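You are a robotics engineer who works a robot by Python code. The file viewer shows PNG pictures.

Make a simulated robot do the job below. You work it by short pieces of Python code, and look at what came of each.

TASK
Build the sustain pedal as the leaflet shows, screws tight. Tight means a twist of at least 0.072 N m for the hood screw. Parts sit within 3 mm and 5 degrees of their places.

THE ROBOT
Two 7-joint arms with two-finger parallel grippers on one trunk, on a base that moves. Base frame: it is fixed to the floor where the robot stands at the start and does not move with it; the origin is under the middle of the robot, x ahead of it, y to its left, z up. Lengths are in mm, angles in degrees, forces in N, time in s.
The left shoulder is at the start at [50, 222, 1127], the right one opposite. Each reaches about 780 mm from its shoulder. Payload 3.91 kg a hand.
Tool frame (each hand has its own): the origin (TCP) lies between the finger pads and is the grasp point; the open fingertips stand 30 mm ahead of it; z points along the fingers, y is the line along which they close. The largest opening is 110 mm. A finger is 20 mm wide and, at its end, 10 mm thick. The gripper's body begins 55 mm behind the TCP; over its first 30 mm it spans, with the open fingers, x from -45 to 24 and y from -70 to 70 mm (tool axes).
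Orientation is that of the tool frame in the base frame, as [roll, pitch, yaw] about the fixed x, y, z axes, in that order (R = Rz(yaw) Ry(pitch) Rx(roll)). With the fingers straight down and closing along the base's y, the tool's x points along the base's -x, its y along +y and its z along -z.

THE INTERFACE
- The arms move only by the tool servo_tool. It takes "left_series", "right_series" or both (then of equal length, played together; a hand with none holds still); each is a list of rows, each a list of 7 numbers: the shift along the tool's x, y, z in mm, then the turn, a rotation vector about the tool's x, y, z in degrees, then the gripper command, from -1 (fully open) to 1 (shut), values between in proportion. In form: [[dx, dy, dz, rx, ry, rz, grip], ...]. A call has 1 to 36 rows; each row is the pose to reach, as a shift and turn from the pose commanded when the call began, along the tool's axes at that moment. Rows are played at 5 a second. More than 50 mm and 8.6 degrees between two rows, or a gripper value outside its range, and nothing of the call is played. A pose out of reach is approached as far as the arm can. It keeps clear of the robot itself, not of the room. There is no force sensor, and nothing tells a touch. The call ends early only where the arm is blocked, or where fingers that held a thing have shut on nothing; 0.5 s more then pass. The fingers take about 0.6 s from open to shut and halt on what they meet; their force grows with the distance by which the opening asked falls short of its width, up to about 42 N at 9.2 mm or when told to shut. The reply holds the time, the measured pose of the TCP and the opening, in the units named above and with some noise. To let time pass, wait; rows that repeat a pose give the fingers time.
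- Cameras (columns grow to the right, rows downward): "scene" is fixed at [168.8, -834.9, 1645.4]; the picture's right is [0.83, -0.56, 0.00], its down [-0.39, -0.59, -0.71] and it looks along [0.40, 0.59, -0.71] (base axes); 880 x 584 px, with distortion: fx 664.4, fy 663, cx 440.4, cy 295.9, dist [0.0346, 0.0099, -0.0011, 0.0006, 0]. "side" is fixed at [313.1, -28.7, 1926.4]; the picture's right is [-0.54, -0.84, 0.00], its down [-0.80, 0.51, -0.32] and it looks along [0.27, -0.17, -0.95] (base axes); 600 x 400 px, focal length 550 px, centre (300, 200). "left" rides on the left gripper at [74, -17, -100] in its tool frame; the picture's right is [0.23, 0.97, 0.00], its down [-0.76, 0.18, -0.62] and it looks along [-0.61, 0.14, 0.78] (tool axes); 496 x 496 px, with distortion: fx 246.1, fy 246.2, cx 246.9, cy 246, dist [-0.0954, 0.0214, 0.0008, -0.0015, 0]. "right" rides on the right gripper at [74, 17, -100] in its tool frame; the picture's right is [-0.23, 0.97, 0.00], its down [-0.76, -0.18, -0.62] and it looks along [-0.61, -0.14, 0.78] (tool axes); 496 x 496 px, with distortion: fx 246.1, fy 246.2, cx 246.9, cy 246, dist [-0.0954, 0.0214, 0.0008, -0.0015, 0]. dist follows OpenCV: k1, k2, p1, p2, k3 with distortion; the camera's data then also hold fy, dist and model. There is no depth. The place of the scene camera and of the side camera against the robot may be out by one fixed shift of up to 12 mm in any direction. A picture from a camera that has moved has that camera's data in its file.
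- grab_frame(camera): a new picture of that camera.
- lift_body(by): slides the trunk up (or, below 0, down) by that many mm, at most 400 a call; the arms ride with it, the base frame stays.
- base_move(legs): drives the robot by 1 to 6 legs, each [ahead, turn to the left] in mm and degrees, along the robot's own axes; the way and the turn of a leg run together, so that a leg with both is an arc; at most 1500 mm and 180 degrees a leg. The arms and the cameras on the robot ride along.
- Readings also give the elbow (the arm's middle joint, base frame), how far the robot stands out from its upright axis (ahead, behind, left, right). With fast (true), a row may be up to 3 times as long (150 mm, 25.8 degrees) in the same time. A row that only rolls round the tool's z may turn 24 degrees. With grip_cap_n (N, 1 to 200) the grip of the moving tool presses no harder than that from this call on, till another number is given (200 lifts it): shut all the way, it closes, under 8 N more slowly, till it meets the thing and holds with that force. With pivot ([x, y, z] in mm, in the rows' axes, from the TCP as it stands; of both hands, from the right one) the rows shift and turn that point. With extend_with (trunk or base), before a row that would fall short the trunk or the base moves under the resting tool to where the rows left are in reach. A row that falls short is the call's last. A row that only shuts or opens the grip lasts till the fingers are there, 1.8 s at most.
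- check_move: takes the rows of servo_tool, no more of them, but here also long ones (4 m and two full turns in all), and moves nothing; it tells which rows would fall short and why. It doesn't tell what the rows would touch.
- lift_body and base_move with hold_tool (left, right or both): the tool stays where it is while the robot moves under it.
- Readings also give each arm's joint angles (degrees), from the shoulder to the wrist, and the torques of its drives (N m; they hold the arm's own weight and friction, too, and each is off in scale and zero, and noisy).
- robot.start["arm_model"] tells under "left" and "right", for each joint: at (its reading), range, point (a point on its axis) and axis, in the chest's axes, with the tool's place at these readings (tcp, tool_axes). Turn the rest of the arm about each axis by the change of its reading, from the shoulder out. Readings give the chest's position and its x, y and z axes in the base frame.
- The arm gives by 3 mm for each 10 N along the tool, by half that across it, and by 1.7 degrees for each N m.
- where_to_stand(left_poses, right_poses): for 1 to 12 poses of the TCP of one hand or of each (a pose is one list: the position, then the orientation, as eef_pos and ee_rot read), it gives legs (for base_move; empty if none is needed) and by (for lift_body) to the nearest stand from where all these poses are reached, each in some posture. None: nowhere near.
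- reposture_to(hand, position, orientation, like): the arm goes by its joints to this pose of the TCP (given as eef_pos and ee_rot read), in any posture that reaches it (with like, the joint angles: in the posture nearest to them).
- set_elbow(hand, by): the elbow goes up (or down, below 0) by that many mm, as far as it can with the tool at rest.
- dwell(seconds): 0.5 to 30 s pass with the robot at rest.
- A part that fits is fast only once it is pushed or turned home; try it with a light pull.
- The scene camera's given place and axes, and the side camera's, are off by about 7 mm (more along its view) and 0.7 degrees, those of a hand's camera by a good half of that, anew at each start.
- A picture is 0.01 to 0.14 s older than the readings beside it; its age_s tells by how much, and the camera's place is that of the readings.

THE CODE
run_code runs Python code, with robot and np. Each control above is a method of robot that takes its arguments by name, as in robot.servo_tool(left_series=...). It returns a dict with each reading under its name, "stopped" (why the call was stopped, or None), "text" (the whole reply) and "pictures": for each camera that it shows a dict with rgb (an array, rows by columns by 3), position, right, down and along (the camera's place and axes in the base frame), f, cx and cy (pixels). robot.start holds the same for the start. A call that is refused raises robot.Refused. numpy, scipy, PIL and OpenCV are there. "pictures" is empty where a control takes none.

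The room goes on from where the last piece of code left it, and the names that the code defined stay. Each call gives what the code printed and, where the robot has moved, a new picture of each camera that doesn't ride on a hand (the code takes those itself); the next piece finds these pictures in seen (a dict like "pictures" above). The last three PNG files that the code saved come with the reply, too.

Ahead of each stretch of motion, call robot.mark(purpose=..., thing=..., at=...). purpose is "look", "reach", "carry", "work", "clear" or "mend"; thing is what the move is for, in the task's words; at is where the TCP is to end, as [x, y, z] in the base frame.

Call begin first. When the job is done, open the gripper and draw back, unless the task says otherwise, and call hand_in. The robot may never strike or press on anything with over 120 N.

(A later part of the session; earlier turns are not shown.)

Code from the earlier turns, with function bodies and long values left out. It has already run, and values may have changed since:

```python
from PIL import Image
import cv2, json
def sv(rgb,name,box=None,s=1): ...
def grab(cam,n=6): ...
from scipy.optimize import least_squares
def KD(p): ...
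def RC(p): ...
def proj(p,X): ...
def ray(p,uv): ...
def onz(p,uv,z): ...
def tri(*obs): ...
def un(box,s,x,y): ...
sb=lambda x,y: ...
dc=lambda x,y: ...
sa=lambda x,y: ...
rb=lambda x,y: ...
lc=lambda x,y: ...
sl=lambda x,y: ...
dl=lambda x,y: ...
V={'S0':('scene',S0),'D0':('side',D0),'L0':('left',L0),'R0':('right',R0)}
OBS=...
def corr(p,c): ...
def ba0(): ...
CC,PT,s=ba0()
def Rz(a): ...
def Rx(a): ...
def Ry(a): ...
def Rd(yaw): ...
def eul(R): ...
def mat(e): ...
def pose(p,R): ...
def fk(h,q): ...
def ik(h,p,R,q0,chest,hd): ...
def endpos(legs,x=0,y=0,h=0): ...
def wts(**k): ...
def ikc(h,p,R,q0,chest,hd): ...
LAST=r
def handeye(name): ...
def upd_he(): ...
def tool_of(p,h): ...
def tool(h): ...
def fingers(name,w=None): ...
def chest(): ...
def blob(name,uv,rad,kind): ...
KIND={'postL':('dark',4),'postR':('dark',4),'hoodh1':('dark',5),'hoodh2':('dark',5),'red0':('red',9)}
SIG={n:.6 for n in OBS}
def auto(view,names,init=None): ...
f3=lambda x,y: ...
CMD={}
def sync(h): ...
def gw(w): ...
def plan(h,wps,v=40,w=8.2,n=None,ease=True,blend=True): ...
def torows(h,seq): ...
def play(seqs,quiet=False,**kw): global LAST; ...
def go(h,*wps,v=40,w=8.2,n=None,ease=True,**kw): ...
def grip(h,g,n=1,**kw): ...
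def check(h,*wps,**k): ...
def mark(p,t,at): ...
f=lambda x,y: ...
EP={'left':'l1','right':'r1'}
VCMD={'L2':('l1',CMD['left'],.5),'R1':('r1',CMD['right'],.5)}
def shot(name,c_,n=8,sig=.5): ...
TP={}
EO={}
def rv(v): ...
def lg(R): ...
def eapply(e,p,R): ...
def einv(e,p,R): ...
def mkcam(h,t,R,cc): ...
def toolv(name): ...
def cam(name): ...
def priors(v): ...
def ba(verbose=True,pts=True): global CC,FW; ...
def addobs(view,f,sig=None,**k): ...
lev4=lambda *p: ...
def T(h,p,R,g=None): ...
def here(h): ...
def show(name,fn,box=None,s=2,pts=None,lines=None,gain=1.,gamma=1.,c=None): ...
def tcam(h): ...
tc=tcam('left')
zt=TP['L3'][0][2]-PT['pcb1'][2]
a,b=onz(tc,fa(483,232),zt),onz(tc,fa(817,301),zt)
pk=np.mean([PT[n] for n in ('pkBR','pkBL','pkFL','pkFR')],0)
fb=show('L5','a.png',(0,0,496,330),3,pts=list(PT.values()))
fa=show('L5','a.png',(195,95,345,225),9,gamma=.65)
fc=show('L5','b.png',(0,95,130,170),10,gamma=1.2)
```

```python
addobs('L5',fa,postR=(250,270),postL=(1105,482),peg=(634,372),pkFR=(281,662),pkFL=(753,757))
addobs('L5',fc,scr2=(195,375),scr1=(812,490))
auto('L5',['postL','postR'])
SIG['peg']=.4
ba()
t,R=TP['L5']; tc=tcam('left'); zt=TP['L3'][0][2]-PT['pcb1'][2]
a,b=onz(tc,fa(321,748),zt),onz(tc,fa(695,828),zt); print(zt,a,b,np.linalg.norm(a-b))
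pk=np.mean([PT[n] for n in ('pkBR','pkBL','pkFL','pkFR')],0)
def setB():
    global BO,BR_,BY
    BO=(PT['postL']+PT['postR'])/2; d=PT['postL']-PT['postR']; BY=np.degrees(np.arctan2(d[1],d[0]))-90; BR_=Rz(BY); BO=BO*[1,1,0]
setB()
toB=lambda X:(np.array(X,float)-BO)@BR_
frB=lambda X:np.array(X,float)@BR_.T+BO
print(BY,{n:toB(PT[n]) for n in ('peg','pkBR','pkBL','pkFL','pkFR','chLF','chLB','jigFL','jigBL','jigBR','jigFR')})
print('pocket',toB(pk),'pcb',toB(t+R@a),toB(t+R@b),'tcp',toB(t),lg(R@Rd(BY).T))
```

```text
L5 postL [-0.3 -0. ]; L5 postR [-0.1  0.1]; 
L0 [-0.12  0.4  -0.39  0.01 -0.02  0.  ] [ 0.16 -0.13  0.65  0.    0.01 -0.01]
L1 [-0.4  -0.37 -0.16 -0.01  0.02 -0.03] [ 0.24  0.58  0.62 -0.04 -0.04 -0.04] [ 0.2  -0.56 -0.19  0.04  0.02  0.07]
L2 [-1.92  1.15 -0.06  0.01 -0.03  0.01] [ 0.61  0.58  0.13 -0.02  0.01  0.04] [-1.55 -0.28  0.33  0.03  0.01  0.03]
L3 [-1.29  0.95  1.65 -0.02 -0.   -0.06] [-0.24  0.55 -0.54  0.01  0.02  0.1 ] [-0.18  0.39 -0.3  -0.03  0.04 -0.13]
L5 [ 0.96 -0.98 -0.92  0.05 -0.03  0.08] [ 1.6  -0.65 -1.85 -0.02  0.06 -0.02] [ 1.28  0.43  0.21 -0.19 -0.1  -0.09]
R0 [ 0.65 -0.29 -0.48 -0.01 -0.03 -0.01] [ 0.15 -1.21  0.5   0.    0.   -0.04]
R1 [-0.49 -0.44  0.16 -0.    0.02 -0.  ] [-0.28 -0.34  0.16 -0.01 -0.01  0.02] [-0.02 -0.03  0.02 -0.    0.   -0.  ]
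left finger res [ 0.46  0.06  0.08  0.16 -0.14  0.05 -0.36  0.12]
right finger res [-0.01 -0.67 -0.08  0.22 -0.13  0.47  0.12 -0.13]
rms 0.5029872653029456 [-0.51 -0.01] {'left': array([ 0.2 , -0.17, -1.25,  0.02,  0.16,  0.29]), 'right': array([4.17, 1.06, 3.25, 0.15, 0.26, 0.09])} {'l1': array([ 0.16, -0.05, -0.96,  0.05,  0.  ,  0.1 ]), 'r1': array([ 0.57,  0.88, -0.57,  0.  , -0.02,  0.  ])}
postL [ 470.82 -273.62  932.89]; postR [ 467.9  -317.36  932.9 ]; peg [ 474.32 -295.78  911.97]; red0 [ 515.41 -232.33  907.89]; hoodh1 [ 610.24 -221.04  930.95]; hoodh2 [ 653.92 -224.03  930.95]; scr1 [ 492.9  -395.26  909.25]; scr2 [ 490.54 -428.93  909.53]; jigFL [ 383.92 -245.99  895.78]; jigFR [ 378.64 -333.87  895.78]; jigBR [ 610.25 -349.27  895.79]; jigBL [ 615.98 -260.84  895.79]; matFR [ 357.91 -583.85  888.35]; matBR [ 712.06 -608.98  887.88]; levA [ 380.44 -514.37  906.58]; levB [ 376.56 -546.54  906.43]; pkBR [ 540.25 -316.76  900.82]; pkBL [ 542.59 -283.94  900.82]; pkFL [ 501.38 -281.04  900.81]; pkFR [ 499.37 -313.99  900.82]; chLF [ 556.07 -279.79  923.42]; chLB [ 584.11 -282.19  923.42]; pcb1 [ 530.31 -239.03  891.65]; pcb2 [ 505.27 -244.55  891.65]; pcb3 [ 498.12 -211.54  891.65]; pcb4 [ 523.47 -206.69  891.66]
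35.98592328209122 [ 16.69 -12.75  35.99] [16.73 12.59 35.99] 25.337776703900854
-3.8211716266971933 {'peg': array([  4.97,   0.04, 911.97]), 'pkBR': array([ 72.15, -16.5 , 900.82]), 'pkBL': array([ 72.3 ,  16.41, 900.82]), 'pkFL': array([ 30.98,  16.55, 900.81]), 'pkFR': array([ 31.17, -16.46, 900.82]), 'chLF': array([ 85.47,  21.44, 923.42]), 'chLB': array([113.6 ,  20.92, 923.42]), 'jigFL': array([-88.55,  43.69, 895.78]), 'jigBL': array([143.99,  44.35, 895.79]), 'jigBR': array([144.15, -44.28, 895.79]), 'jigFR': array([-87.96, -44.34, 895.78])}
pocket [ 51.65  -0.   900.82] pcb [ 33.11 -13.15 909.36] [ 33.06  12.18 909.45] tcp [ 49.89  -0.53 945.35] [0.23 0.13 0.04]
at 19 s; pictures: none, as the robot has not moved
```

```python
def rel(h,d,dr=(0,0,0),g=None,base=None):
    p,R=base or CMD[h]; return (p+BR_@np.array(d,float),rv(BR_@np.array(dr,float))@R,g)
def locate(view,names=None,sig=None,verbose=True):
    h=V[view][0]; ns=[n for n in OBS if view in OBS[n] and n in PT and (names is None or n in names)]
    X=np.array([PT[n] for n in ns]); uv=np.array([OBS[n][view] for n in ns]); sg=np.array([SIG[n] for n in ns])[:,None]
    t0,R0=toolv(view); pr=priors(view)
    def f(x):
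        t=t0+x[:3]; R=rv(x[3:])@R0
        return np.r_[((proj(mkcam(h,t,R,CC[h]),X)-uv)/sg).ravel(),np.concatenate([np.r_[a-t,lg(b@R.T)]/np.repeat([1.5,.06],3) for a,b in pr])]
    s=least_squares(f,np.zeros(6),loss='soft_l1'); TP[view]=(t0+s.x[:3],rv(s.x[3:])@R0)
    if verbose: print(view,'B',toB(TP[view][0]),'vs cmd',(TP[view][0]-eapply(EO.get(VCMD[view][0],np.zeros(6)),*VCMD[view][1])[0])@BR_,'res',(s.fun[:2*len(ns)].reshape(-1,2)*sg).ravel().round(1))
    return TP[view]
KIND['peg']=('light',4)
def quick(view,h,names,sig=.8):
    shot(view,h,sig=sig); (a,A),(b,B)=priors(view); TP[view]=((a+b)/2,A)
    c=cam(view)
    for n in names:
        k,r=KIND[n]; u0=proj(c,PT[n])[0]; rad=max(2.,r*c['f']/((PT[n]-c['position'])@c['along'])); OBS[n][view]=blob(view,blob(view,u0,rad*1.2,k),rad,k)
    return locate(view)
mark('work','switch',frB([51.1,0,932]))
go('left',rel('left',[1.2,.5,-5],[-.2,-.1,0]),rel('left',[1.2,.5,-15.5],[-.2,-.1,0]),v=4)
quick('L6','left',['postL','postR','peg'],sig=3)
fa=show('L6','a.png',(185,95,355,235),8,gamma=.65)
```

```text
left t 19.9 pos [ 520.97 -298.11  932.67] err [-0.49  0.35  1.66] rot err [ 0.19 -0.23  0.16] w 15.0 
   q [97.0, -11.4, -102.4, 58.6, 102.9, -81.7, 52.3] tau [17.13, 1.18, 2.72, -0.8, -0.44, 0.14, 0.05]
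L6 B [ 51.37   0.37 932.4 ] vs cmd [-0.97 -0.12  2.34] res [ 0.   0.  -0.  -0.  -0.   0.1]
at 20 s; pictures: scene, side, a.png
```

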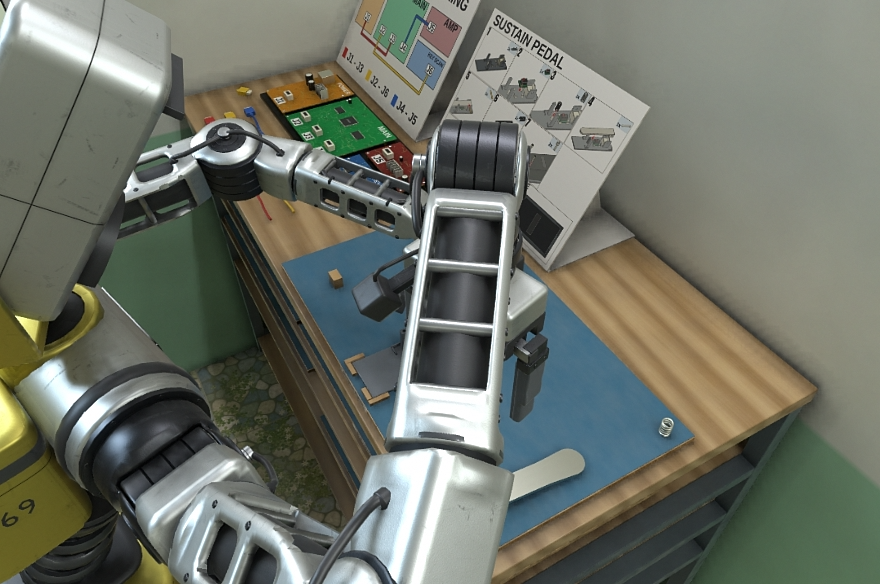

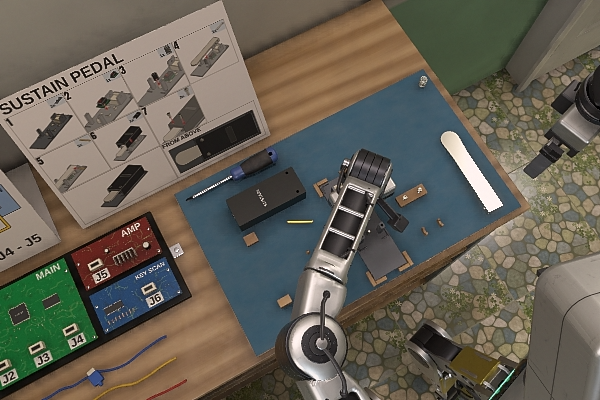

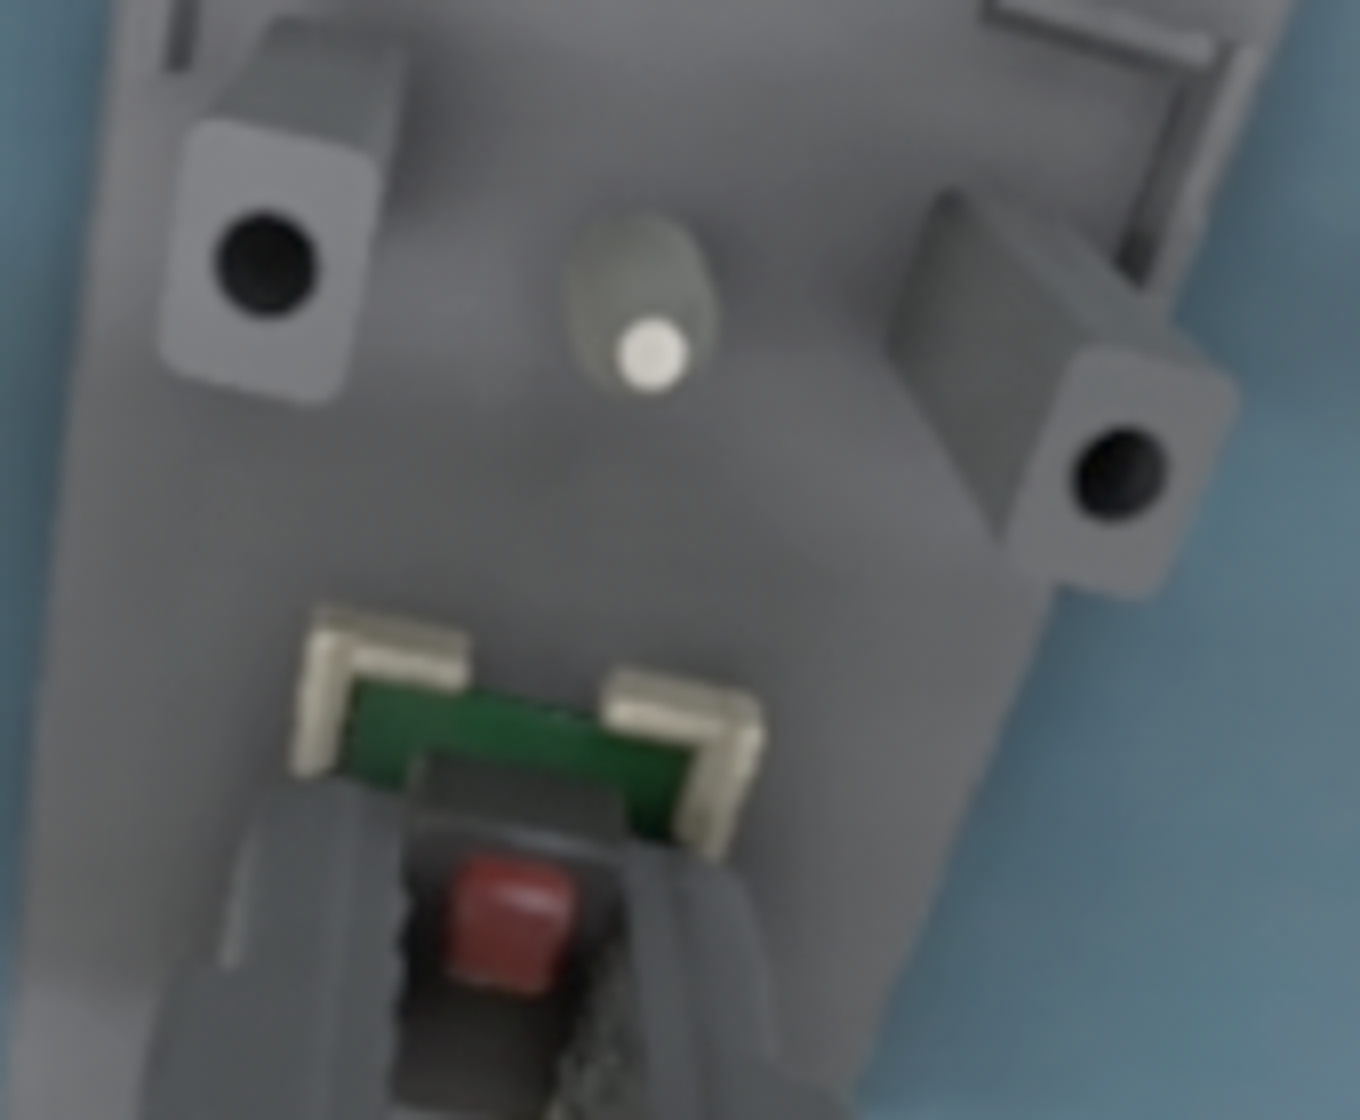

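```python
def zline(c,uv,xy):
    v=ray(c,uv); s=(np.array(xy[:2])-c['position'][:2])@v[:2]/(v[:2]@v[:2]); return c['position']+s*v
c=cam('L6'); zp=PT['postL'][2]
print([toB(onz(c,fa(*u),zp)) for u in [(193,113),(385,155),(338,412),(153,367),(1078,338),(1245,380),(1160,610),(1000,570)]])
f3_=lambda x,y: un((0,0),3,x,y); f2_=lambda x,y: un((150,0),5.2,x,y)
print('postL rear inner foot',[toB(tri((cam('L3'),f3_(1038,481)),(cam('L2'),f2_(945,757)),(c,fa(888,350)))[0])], toB(zline(c,fa(950,183),frB([-7,17,0]))))
print('postR rear feet',toB(zline(cam('L3'),f3_(1177,300),frB([7,-17,0]))),toB(zline(cam('L3'),f3_(1212,253),frB([7,-27,0]))))
print('plate front corners',toB(tri((cam('S0'),sb(146,410)),(cam('D0'),dc(742,912)),(cam('L2'),f3_(1183,648)))[0]),toB(tri((cam('S0'),sb(277,630)),(cam('D0'),dc(957,790)),(cam('L2'),f3_(1406,427)))[0]))
print('hood foot',tri((cam('S0'),sa(865,660)),(cam('L2'),f3_(402,368)),(cam('L3'),f3_(312,400))))
print('pcb top now',TP['L6'][0][2]-36.0)
```

```text
[array([ -5.92, -26.3 , 932.89]), array([ -6.04, -17.33, 932.89]), array([  6.18, -17.31, 932.89]), array([  5.97, -26.6 , 932.89]), array([ -5.83,  17.34, 932.89]), array([ -6.04,  26.33, 932.89]), array([  6.23,  27.07, 932.89]), array([  6.25,  17.87, 932.89])]
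postL rear inner foot [array([  5.1 ,  17.68, 894.75])] [ -6.78  16.88 900.48]
postR rear feet [  7.17 -17.54 897.96] [  6.44 -25.72 896.18]
plate front corners [-79.73  34.71 894.41] [-79.83 -34.94 894.62]
hood foot (array([ 602.33, -235.01,  889.87]), [array([-0.2,  0. ]), array([-0.2, -0.4]), array([-0.3,  0. ])])
pcb top now 896.3992138265648
at 20 s; pictures: none, as the robot has not moved
```

```python
go('left',rel('left',[0,0,-3]),rel('left',[0,0,4]),v=2.5)
quick('L7','left',['postL','postR','peg'],sig=3)
fa=show('L7','a.png',(185,95,355,235),6,gamma=.65)
```

```text
left t 21.2 pos [ 522.41 -298.01  934.15] err [ 0.95  0.45 -0.86] rot err [ 0.21 -0.21  0.29] w 15.0 
   q [97.1, -11.3, -102.1, 58.6, 102.9, -82.0, 52.4] tau [19.98, 1.01, 3.78, -0.86, -0.14, -0.07, 0.05]
L7 B [ 51.34   0.37 934.14] vs cmd [-1.   -0.12  0.08] res [ 0.   0.1 -0.  -0.1  0.   0.1]
at 21 s; pictures: scene, side, a.png
```

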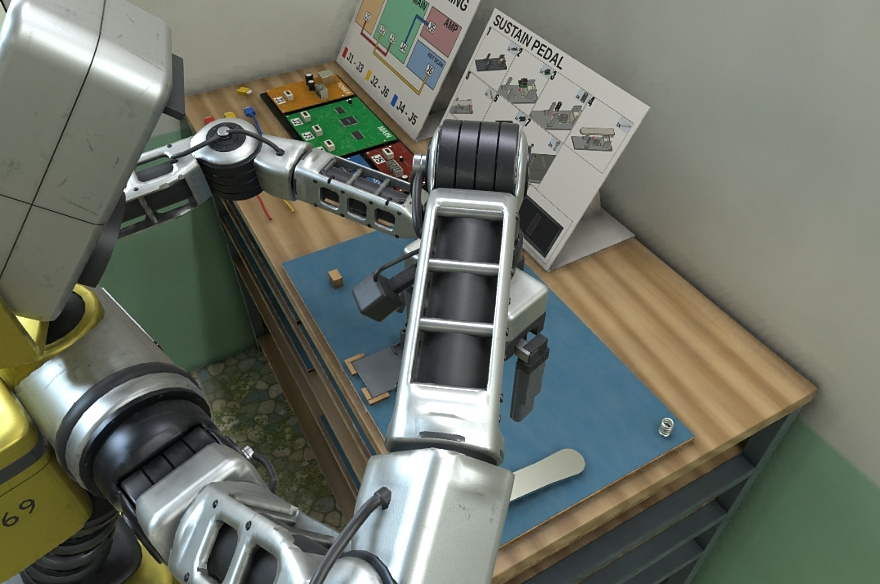

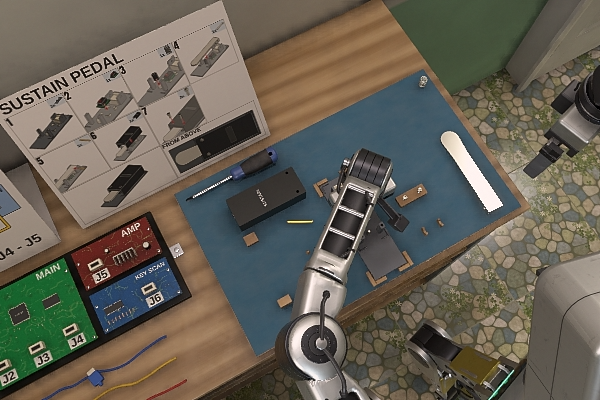

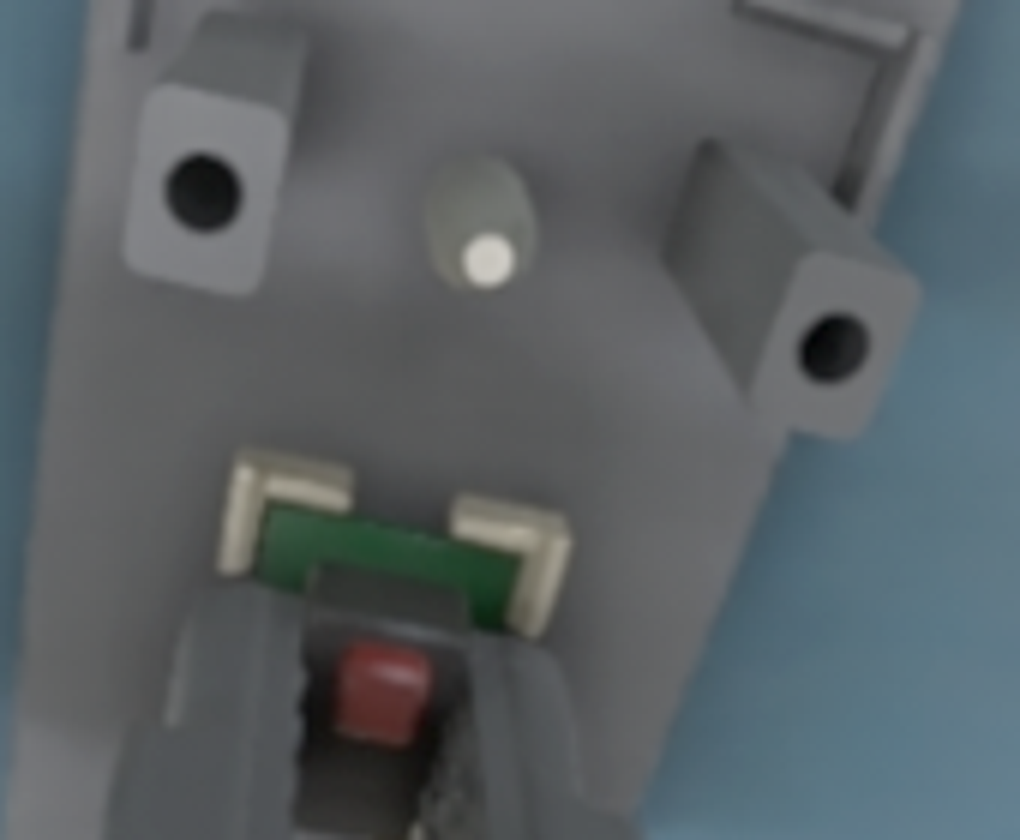

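```python
mark('carry','switch',frB([51.3,0.2,932]))
go('left',rel('left',[0,-.2,-2.2]),v=3,quiet=True)
mark('clear','switch',[500,80,1030])
grip('left',gw(26),quiet=True)
go('left',rel('left',[0,0,55],g=gw(40)),v=35)
quick('L8','left',['postL','postR','peg'])
go('left',T('left',[515,-230,1020],Rd(15),gw(80)),T('left',[500,80,1030],Rd(110)),v=45)
fa=show('L8','a.png',(165,85,355,255),7,gamma=.75)
q=np.array([85,50,-90,50,-90,85,0.])
sp=tri((cam('S0'),sl(1188,112)),(cam('D0'),dl(168,133))); print(sp)
for p,y in [([682,-583,1000],-170),([682,-583,935],-170),([474,-296,990],-274),([474,-296,935],-274),([470,-535,930],-4),([470,-535,930],-184),([520,-300,950],-184),([520,-300,950],-4)]:
    q,e,el=ikc('right',p,Rd(y),np.r_[q[:6],0],*chest()); print(q.round(0),round(e,1),el.round(0))
```

```text
left t 23.4 pos [ 521.45 -298.81  987.07] err [ 0.01 -0.14 -0.74] rot err [0.1  0.06 0.21] w 40.1 
   q [101.5, -11.3, -97.6, 57.3, 104.9, -87.8, 51.5] tau [19.68, 0.74, 3.66, -1.63, -0.1, -0.11, -0.06]
L8 B [ 50.99   0.07 986.76] vs cmd [-1.35 -0.18 -0.1 ] res [ 0.  0. -0. -0.  0.  0.]
left t 26.8 pos [ 498.99   81.65 1031.52] err [-1.49  1.51  0.88] rot err [-0.12  0.01 -0.06] w 80.1 
   q [114.5, 40.9, -111.5, 77.6, 109.1, -89.2, 130.8] tau [19.79, -1.74, 4.09, -1.26, -0.24, 0.01, -0.05]
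(array([ 682.81, -582.77,  911.75]), [array([ 0.2, -0.1]), array([0. , 0.1])])
[ 102.   45. -101.   48.  -82.   93.    5.] 0.0 [ 399. -637. 1170.]
[ 93.  47. -97.  50. -85.  87.   6.] 0.0 [ 399. -641. 1136.]
[ 122.   28. -119.  105.  -65.   72.  172.] 0.0 [ 399. -562. 1263.]
[ 121.   23. -130.  106.  -66.   60.  172.] 0.1 [ 404. -539. 1264.]
[  86.   78.  -87.  119.  -91.   89. -123.] 0.0 [ 282. -754. 1124.]
[ 86.  78. -87. 119. -91.  89.  57.] 0.0 [ 282. -754. 1124.]
[ 101.   32. -102.   96.  -81.   82.   79.] 0.0 [ 426. -571. 1175.]
[ 101.   32. -102.   96.  -81.   82. -101.] 0.0 [ 426. -571. 1175.]
at 27 s; pictures: scene, side, a.png
```

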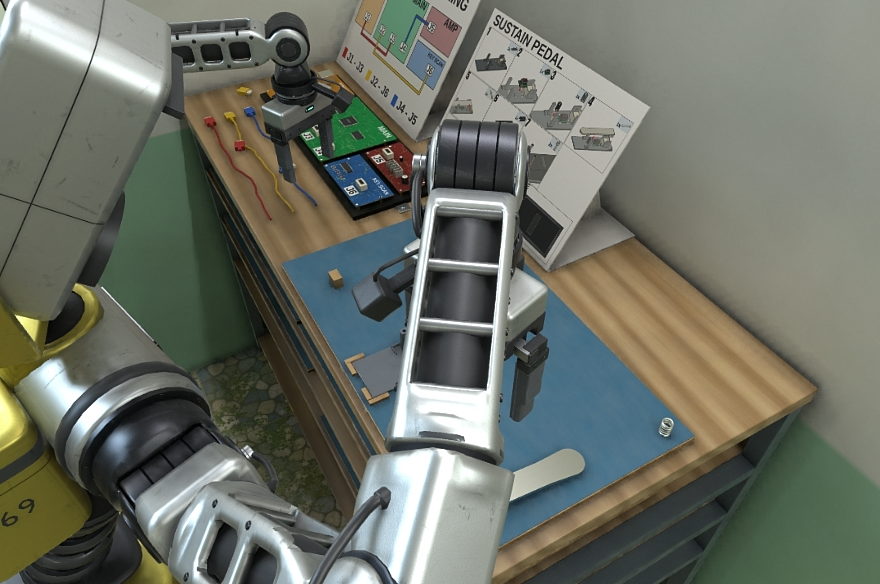

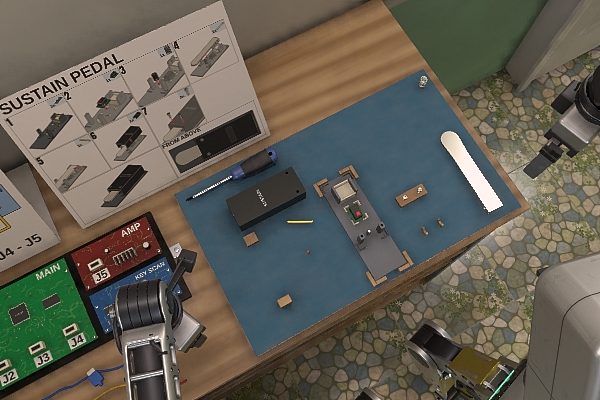

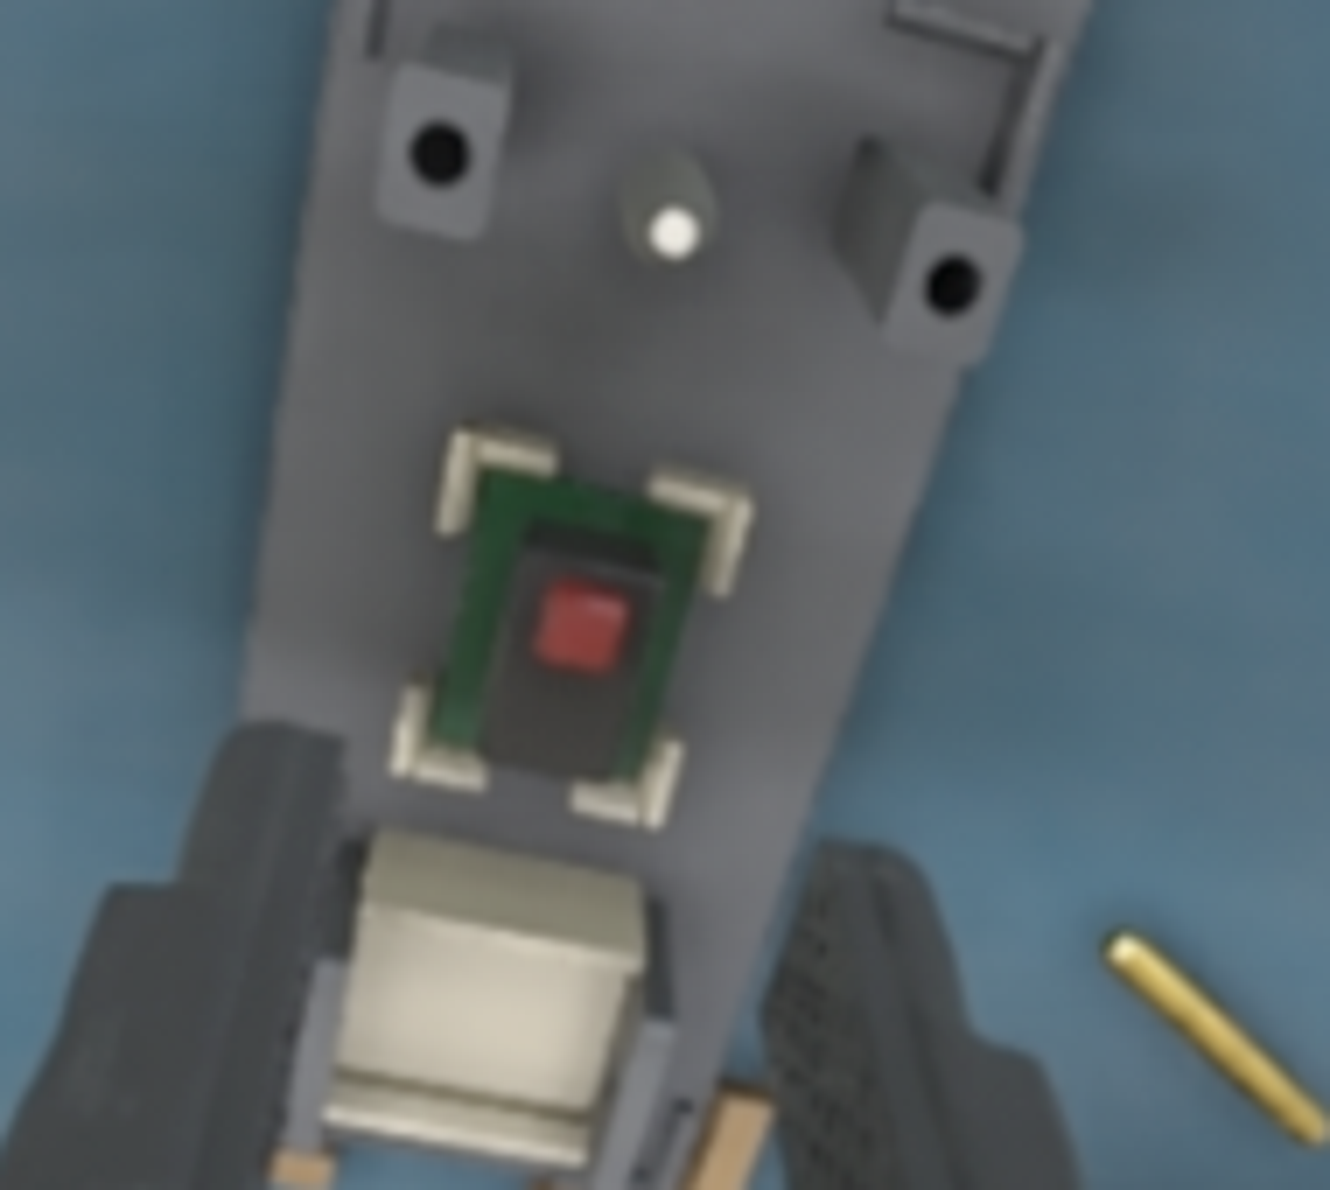

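```python
def jpath(h,q1):
    q0=np.array(LAST[h+'_joint angles']); c,hd=chest()
    for s in np.linspace(0,1,9):
        p,R,pts=fk(h,q0+(q1-q0)*s); C=Rz(hd); print((C@p+c).round(0),(C@R[:,2]).round(2),'elbow',(C@pts[3]+c).round(0))
q1,e,el=ikc('right',[683,-583,975],Rd(-94),[100,45,-100,50,-82,90,-70],*chest()); print(q1)
jpath('right',q1)
```

```text
[ 98.18  45.73 -99.41  48.9  -83.39  91.1  -71.02]
[ 390. -540. 1203.] [-0.  0. -1.] elbow [ 204. -734. 1289.]
[ 424. -598. 1188.] [ 0.04  0.21 -0.98] elbow [ 191. -762. 1242.]
[ 458. -644. 1148.] [ 0.07  0.38 -0.92] elbow [ 195. -777. 1191.]
[ 494. -664. 1093.] [ 0.07  0.49 -0.87] elbow [ 216. -779. 1146.]
[ 533. -657. 1034.] [ 0.03  0.54 -0.84] elbow [ 251. -768. 1112.]
[ 571. -630.  985.] [-0.03  0.53 -0.85] elbow [ 293. -745. 1095.]
[ 607. -600.  953.] [-0.08  0.43 -0.9 ] elbow [ 336. -714. 1097.]
[ 643. -581.  947.] [-0.08  0.25 -0.96] elbow [ 374. -678. 1119.]
[ 683. -583.  975.] [ 0.  0. -1.] elbow [ 400. -638. 1157.]
at 27 s; pictures: none, as the robot has not moved
```

```python
q1,e,el=ikc('right',[675,-583,1050],Rd(-94),q1,*chest())
mark('reach','spring',[683,-583,932])
LAST=robot.reposture_to(hand='right',position=[675,-583,1050],orientation=[float(a) for a in eul(Rd(-94))],like=[float(a) for a in q1])
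print(LAST['text'])
EP['right']='r2'; CMD['right']=(np.array([675.,-583,1050]),Rd(-94)); print(tool('right')[0])
if not LAST['stopped'] and np.linalg.norm(tool('right')[0]-CMD['right'][0])<6:
    go('right',([683,-583,965],Rd(-94),gw(36)),v=35)
    shot('R2','right',sig=.8)
    fb=show('R2','a.png',(0,0,496,330),3,pts=list(PT.values())+[sp[0]],lines=fingers('R2'))
```

```text
t: 31.1
left_eef_pos: [502.3, 80.1, 1032.2]
left_ee_rot: [180.0, -0.2, -70.2]
left_width: 80.1
left_joint angles: [115.1, 40.7, -112.6, 77.7, 109.6, -88.7, 130.5]
left_joint torques: [19.19, -1.41, 4.4, -1.01, -0.12, -0.02, 0.04]
left_elbow: [223.5, 166.2, 1221.0]
right_eef_pos: [675.5, -583.2, 1049.4]
right_ee_rot: [-179.9, -0.1, 86.1]
right_width: 110.0
right_joint angles: [107.3, 44.7, -100.7, 47.6, -81.9, 99.4, -71.5]
right_joint torques: [11.24, -2.6, 3.56, -1.11, 0.04, 0.01, -0.08]
right_elbow: [394.2, -636.0, 1189.0]
trunk travel left (down, up): [-369.0, 113.0]
robot x, y, heading: [46.6, -284.4, 12.4]
stands out: [621.0, 293.0, 473.0, 481.0]
chest position: [46.4, -283.6, 1128.5]
chest axes: [[0.9773, 0.2116, 0.0001], [-0.2116, 0.9773, 0.0001], [-0.0001, -0.0001, 1.0]]
[ 674.5  -584.28 1049.99]
right t 32.3 pos [ 683.78 -584.35  964.4 ] err [ 0.78 -1.35 -0.6 ] rot err [ 0.04 -0.1   0.25] w 35.7 
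   q [97.8, 45.7, -100.8, 49.1, -82.5, 89.8, -71.1] tau [11.81, -1.09, 3.8, -0.83, 0.08, -0.06, -0.05]
at 32 s; pictures: scene, side, a.png
```

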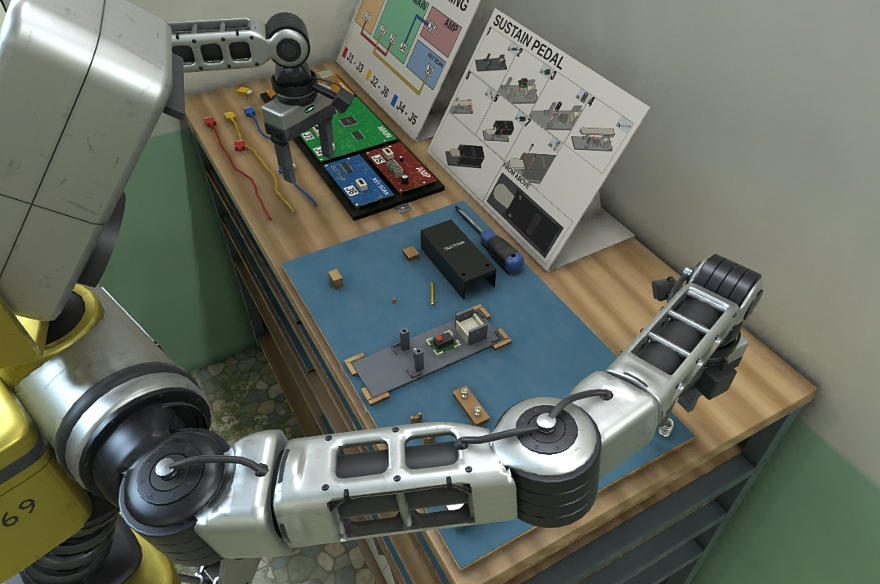

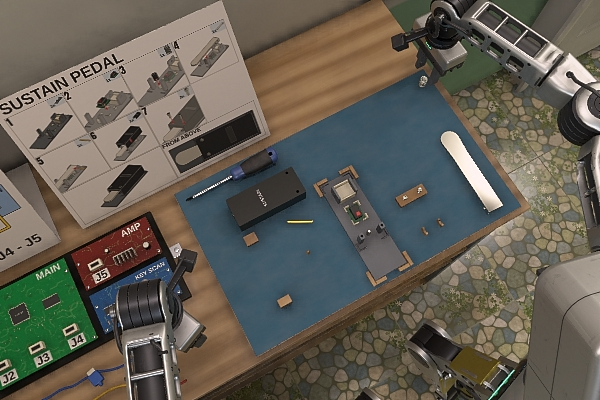

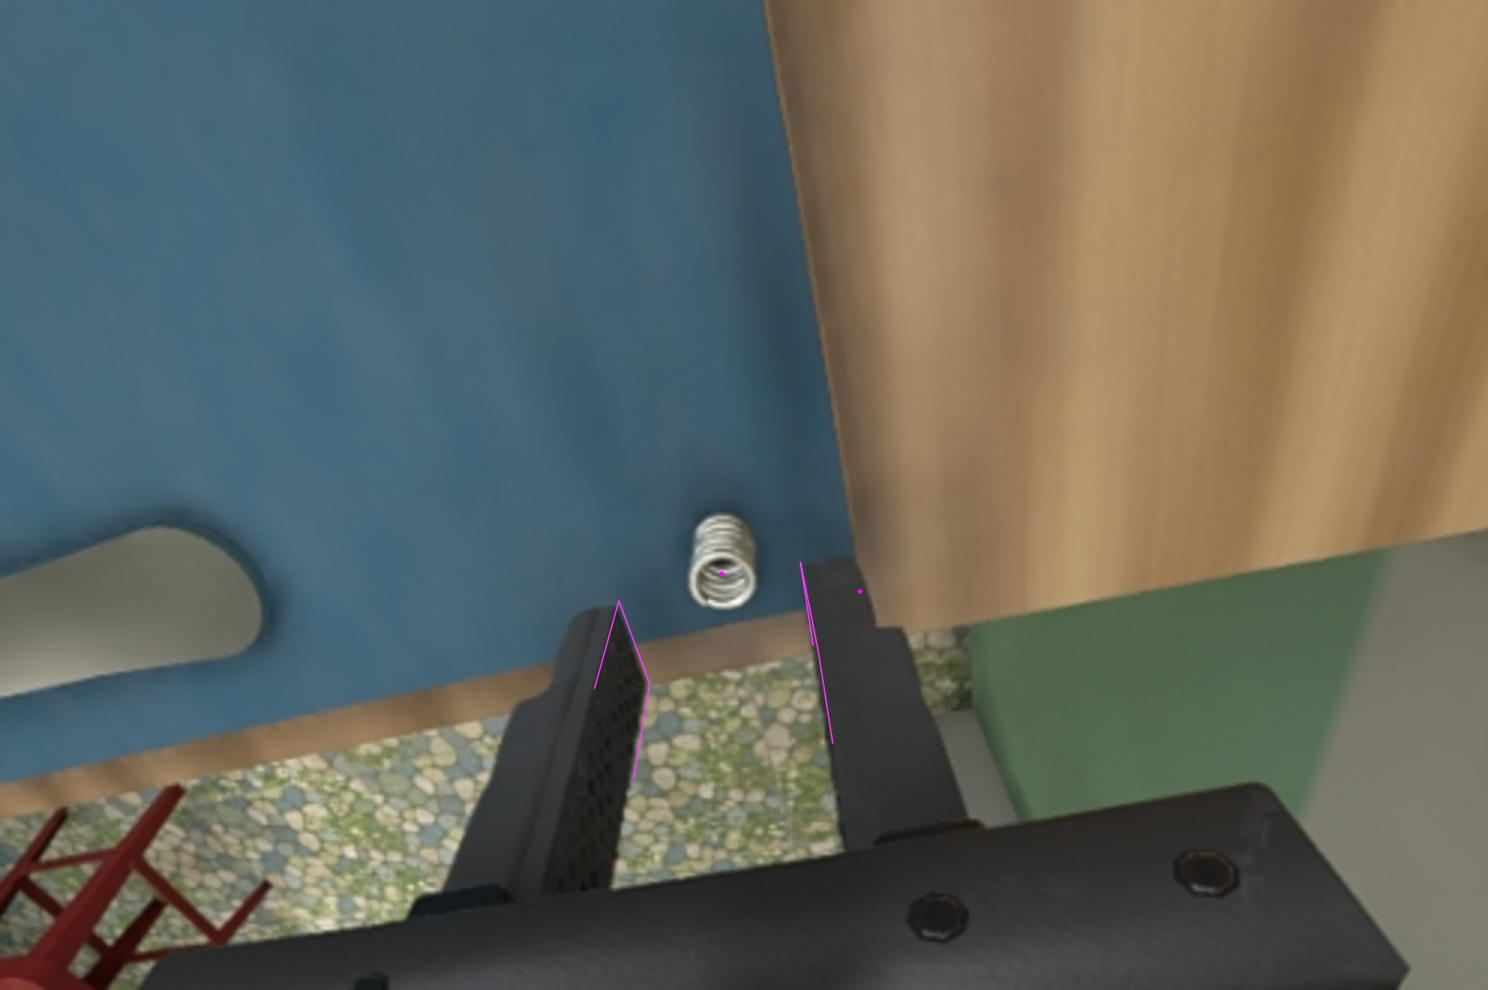

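```python
def circ(c,r,R=np.eye(3),n=24):
    a=np.linspace(0,2*np.pi,n+1); return np.array(c,float)+np.c_[r*np.cos(a),r*np.sin(a),0*a]@R.T
X,e=tri((cam('S0'),sl(1188,112)),(cam('D0'),dl(168,133)),(cam('R2'),fb(723,581))); print(X,e)
c=cam('R2')
for z in (911,913,915): print(onz(c,fb(723,581),z), np.linalg.norm(onz(c,fb(689,581),z)-onz(c,fb(757,581),z)))
print(onz(c,fb(718,514),890))
X=onz(c,fb(723,581),913)
fa=show('R2','a.png',(205,150,285,220),12,lines=[circ(X,8),circ([X[0],X[1],890],8)])
```

```text
[ 682.6  -583.25  912.45] [array([ 0.5, -0.1]), array([ 0.3, -0.1]), array([-0.6, -1.4])]
[ 682.43 -585.05  911.  ] 15.351961116934378
[ 682.77 -584.12  913.  ] 15.150107102920998
[ 683.11 -583.19  915.  ] 14.948253088907729
[ 683.23 -577.39  890.  ]
at 32 s; pictures: a.png
```

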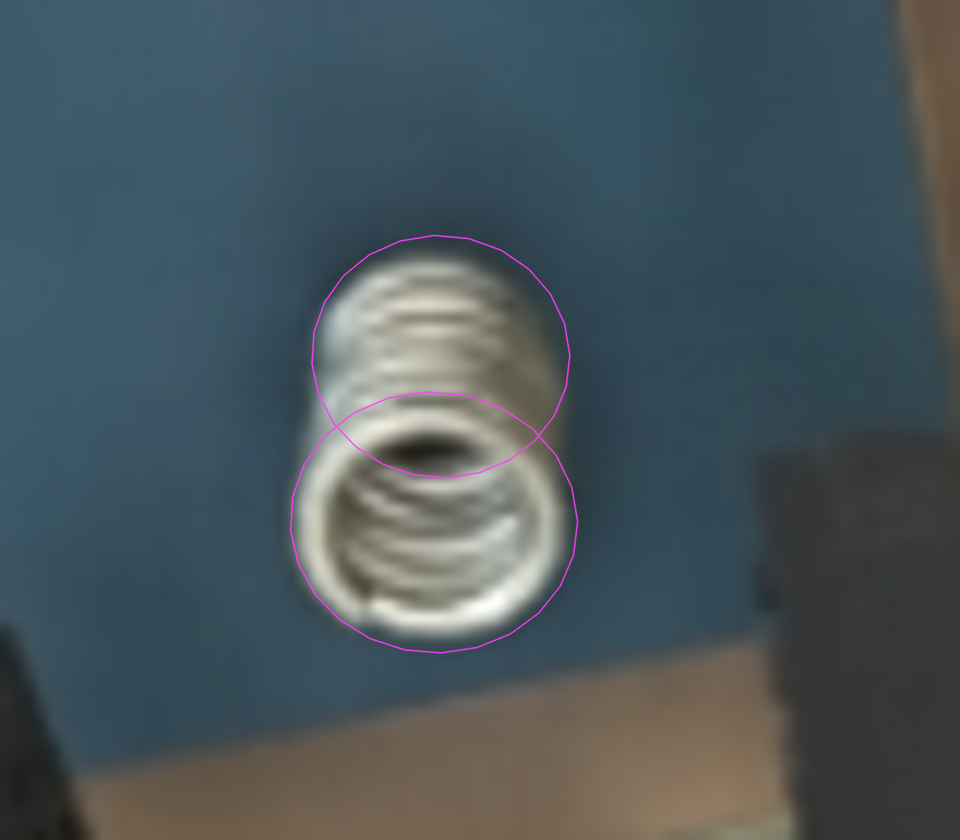

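```python
go('right',([682.6,-584.5,930],Rd(-94),gw(26)),v=20)
shot('R3','right',sig=.8)
grip('right',1.,grip_cap_n=14)
shot('R4','right',sig=.8)
fa=show('R4','a.png',(200,160,300,250),10,lines=fingers('R4'),gamma=.8)
```

```text
right t 33.2 pos [ 684.44 -583.82  929.83] err [ 1.84  0.68 -0.17] rot err [-0.12 -0.06  0.19] w 25.5 
   q [94.0, 45.9, -100.8, 49.4, -82.7, 86.0, -71.0] tau [11.93, 0.06, 3.72, -0.51, 0.02, -0.08, 0.01]
right t 34.7 pos [ 684.02 -584.04  929.92] err [ 1.42  0.46 -0.08] rot err [-0.13 -0.1   0.2 ] w 14.9 
   q [94.8, 45.9, -102.6, 49.7, -81.5, 85.3, -70.9] tau [12.03, -0.41, 3.6, -0.66, 0.13, 0.07, -0.03]
at 35 s; pictures: scene, side, a.png
```

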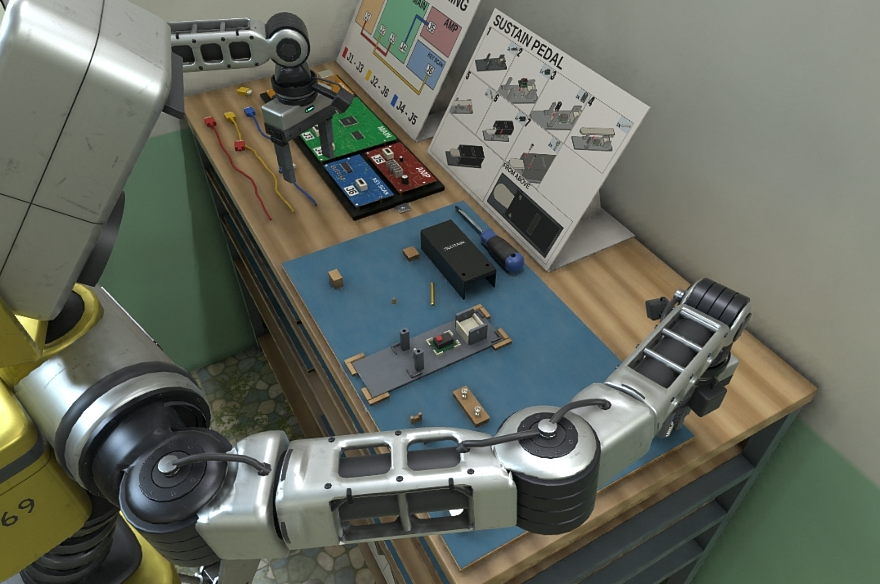

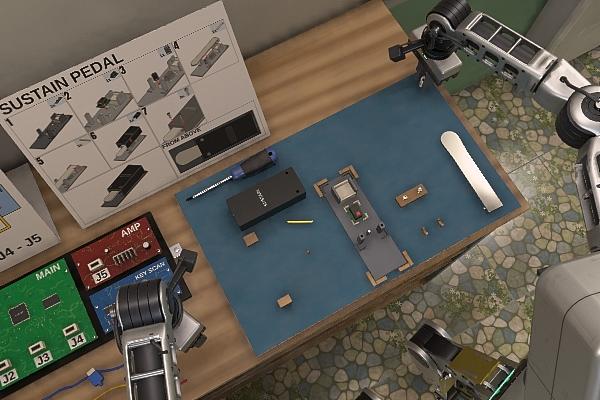

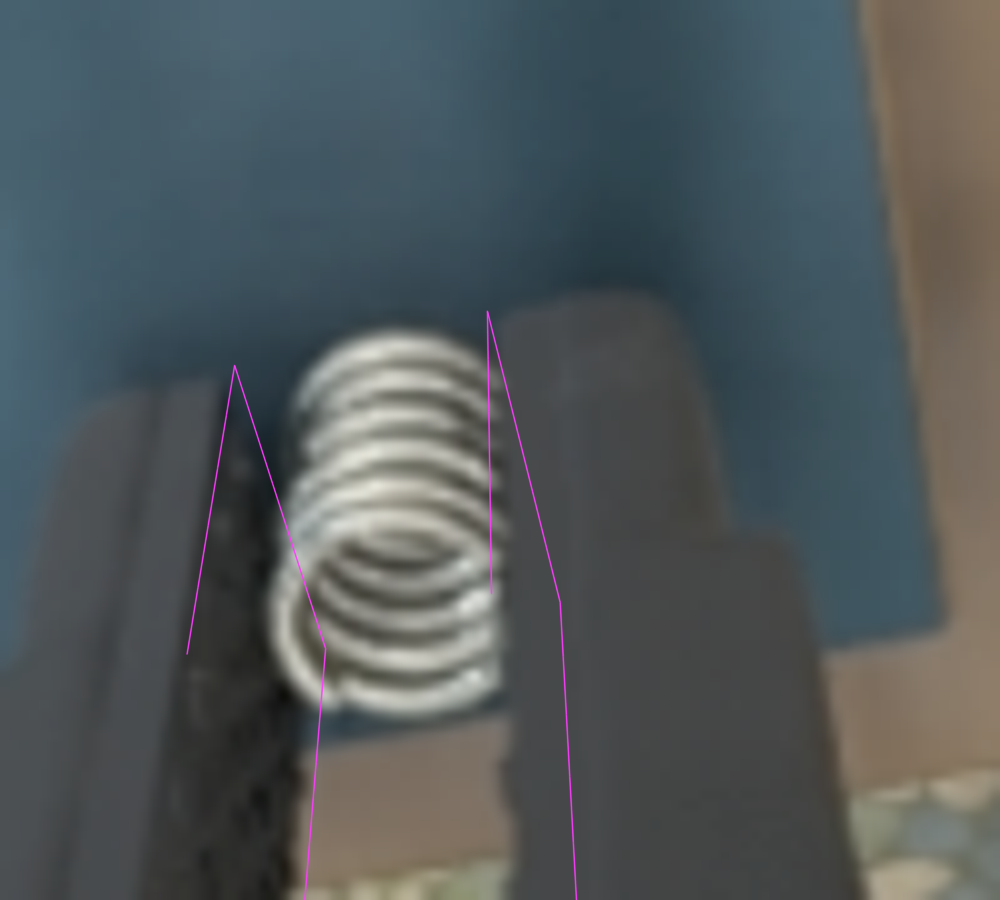

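```python
tc=tcam('right'); print('top',onz(tc,fa(400,612),17.5),'foot front',onz(tc,fa(388,327),40))
mark('carry','spring',frB([5,0,935]))
pg=PT['peg']
go('right',([678,-578,965],Rd(-94)),([580,-440,998],Rd(-94)),([pg[0]+3,pg[1]-6,995],Rd(-94)),v=45,quiet=True)
quick('R5','right',['postL'])
go('right',([pg[0],pg[1],985],Rd(-94)),([pg[0],pg[1],959],Rd(-94)),v=18)
shot('R6','right',sig=.8)
fb=show('R6','a.png',(0,0,496,330),3,pts=list(PT.values()))
fc=show('R5','b.png',(0,0,496,330),3,pts=list(PT.values()))
```

```text
top [-0.8  -0.05 17.5 ] foot front [ 5.61  0.29 40.  ]
R5 B [  9.48  -2.9  994.91] vs cmd [ 1.12  2.85 -0.09] res [-0. -0.]
right t 38.2 pos [ 475.09 -295.76  958.42] err [ 0.77  0.02 -0.58] rot err [-0.13 -0.11  0.25] w 14.9 
   q [102.7, 32.5, -101.5, 105.6, -80.7, 82.9, -2.6] tau [10.32, -0.25, 4.77, -0.74, -0.03, -0.08, 0.01]
at 38 s; pictures: scene, side, a.png, b.png
```

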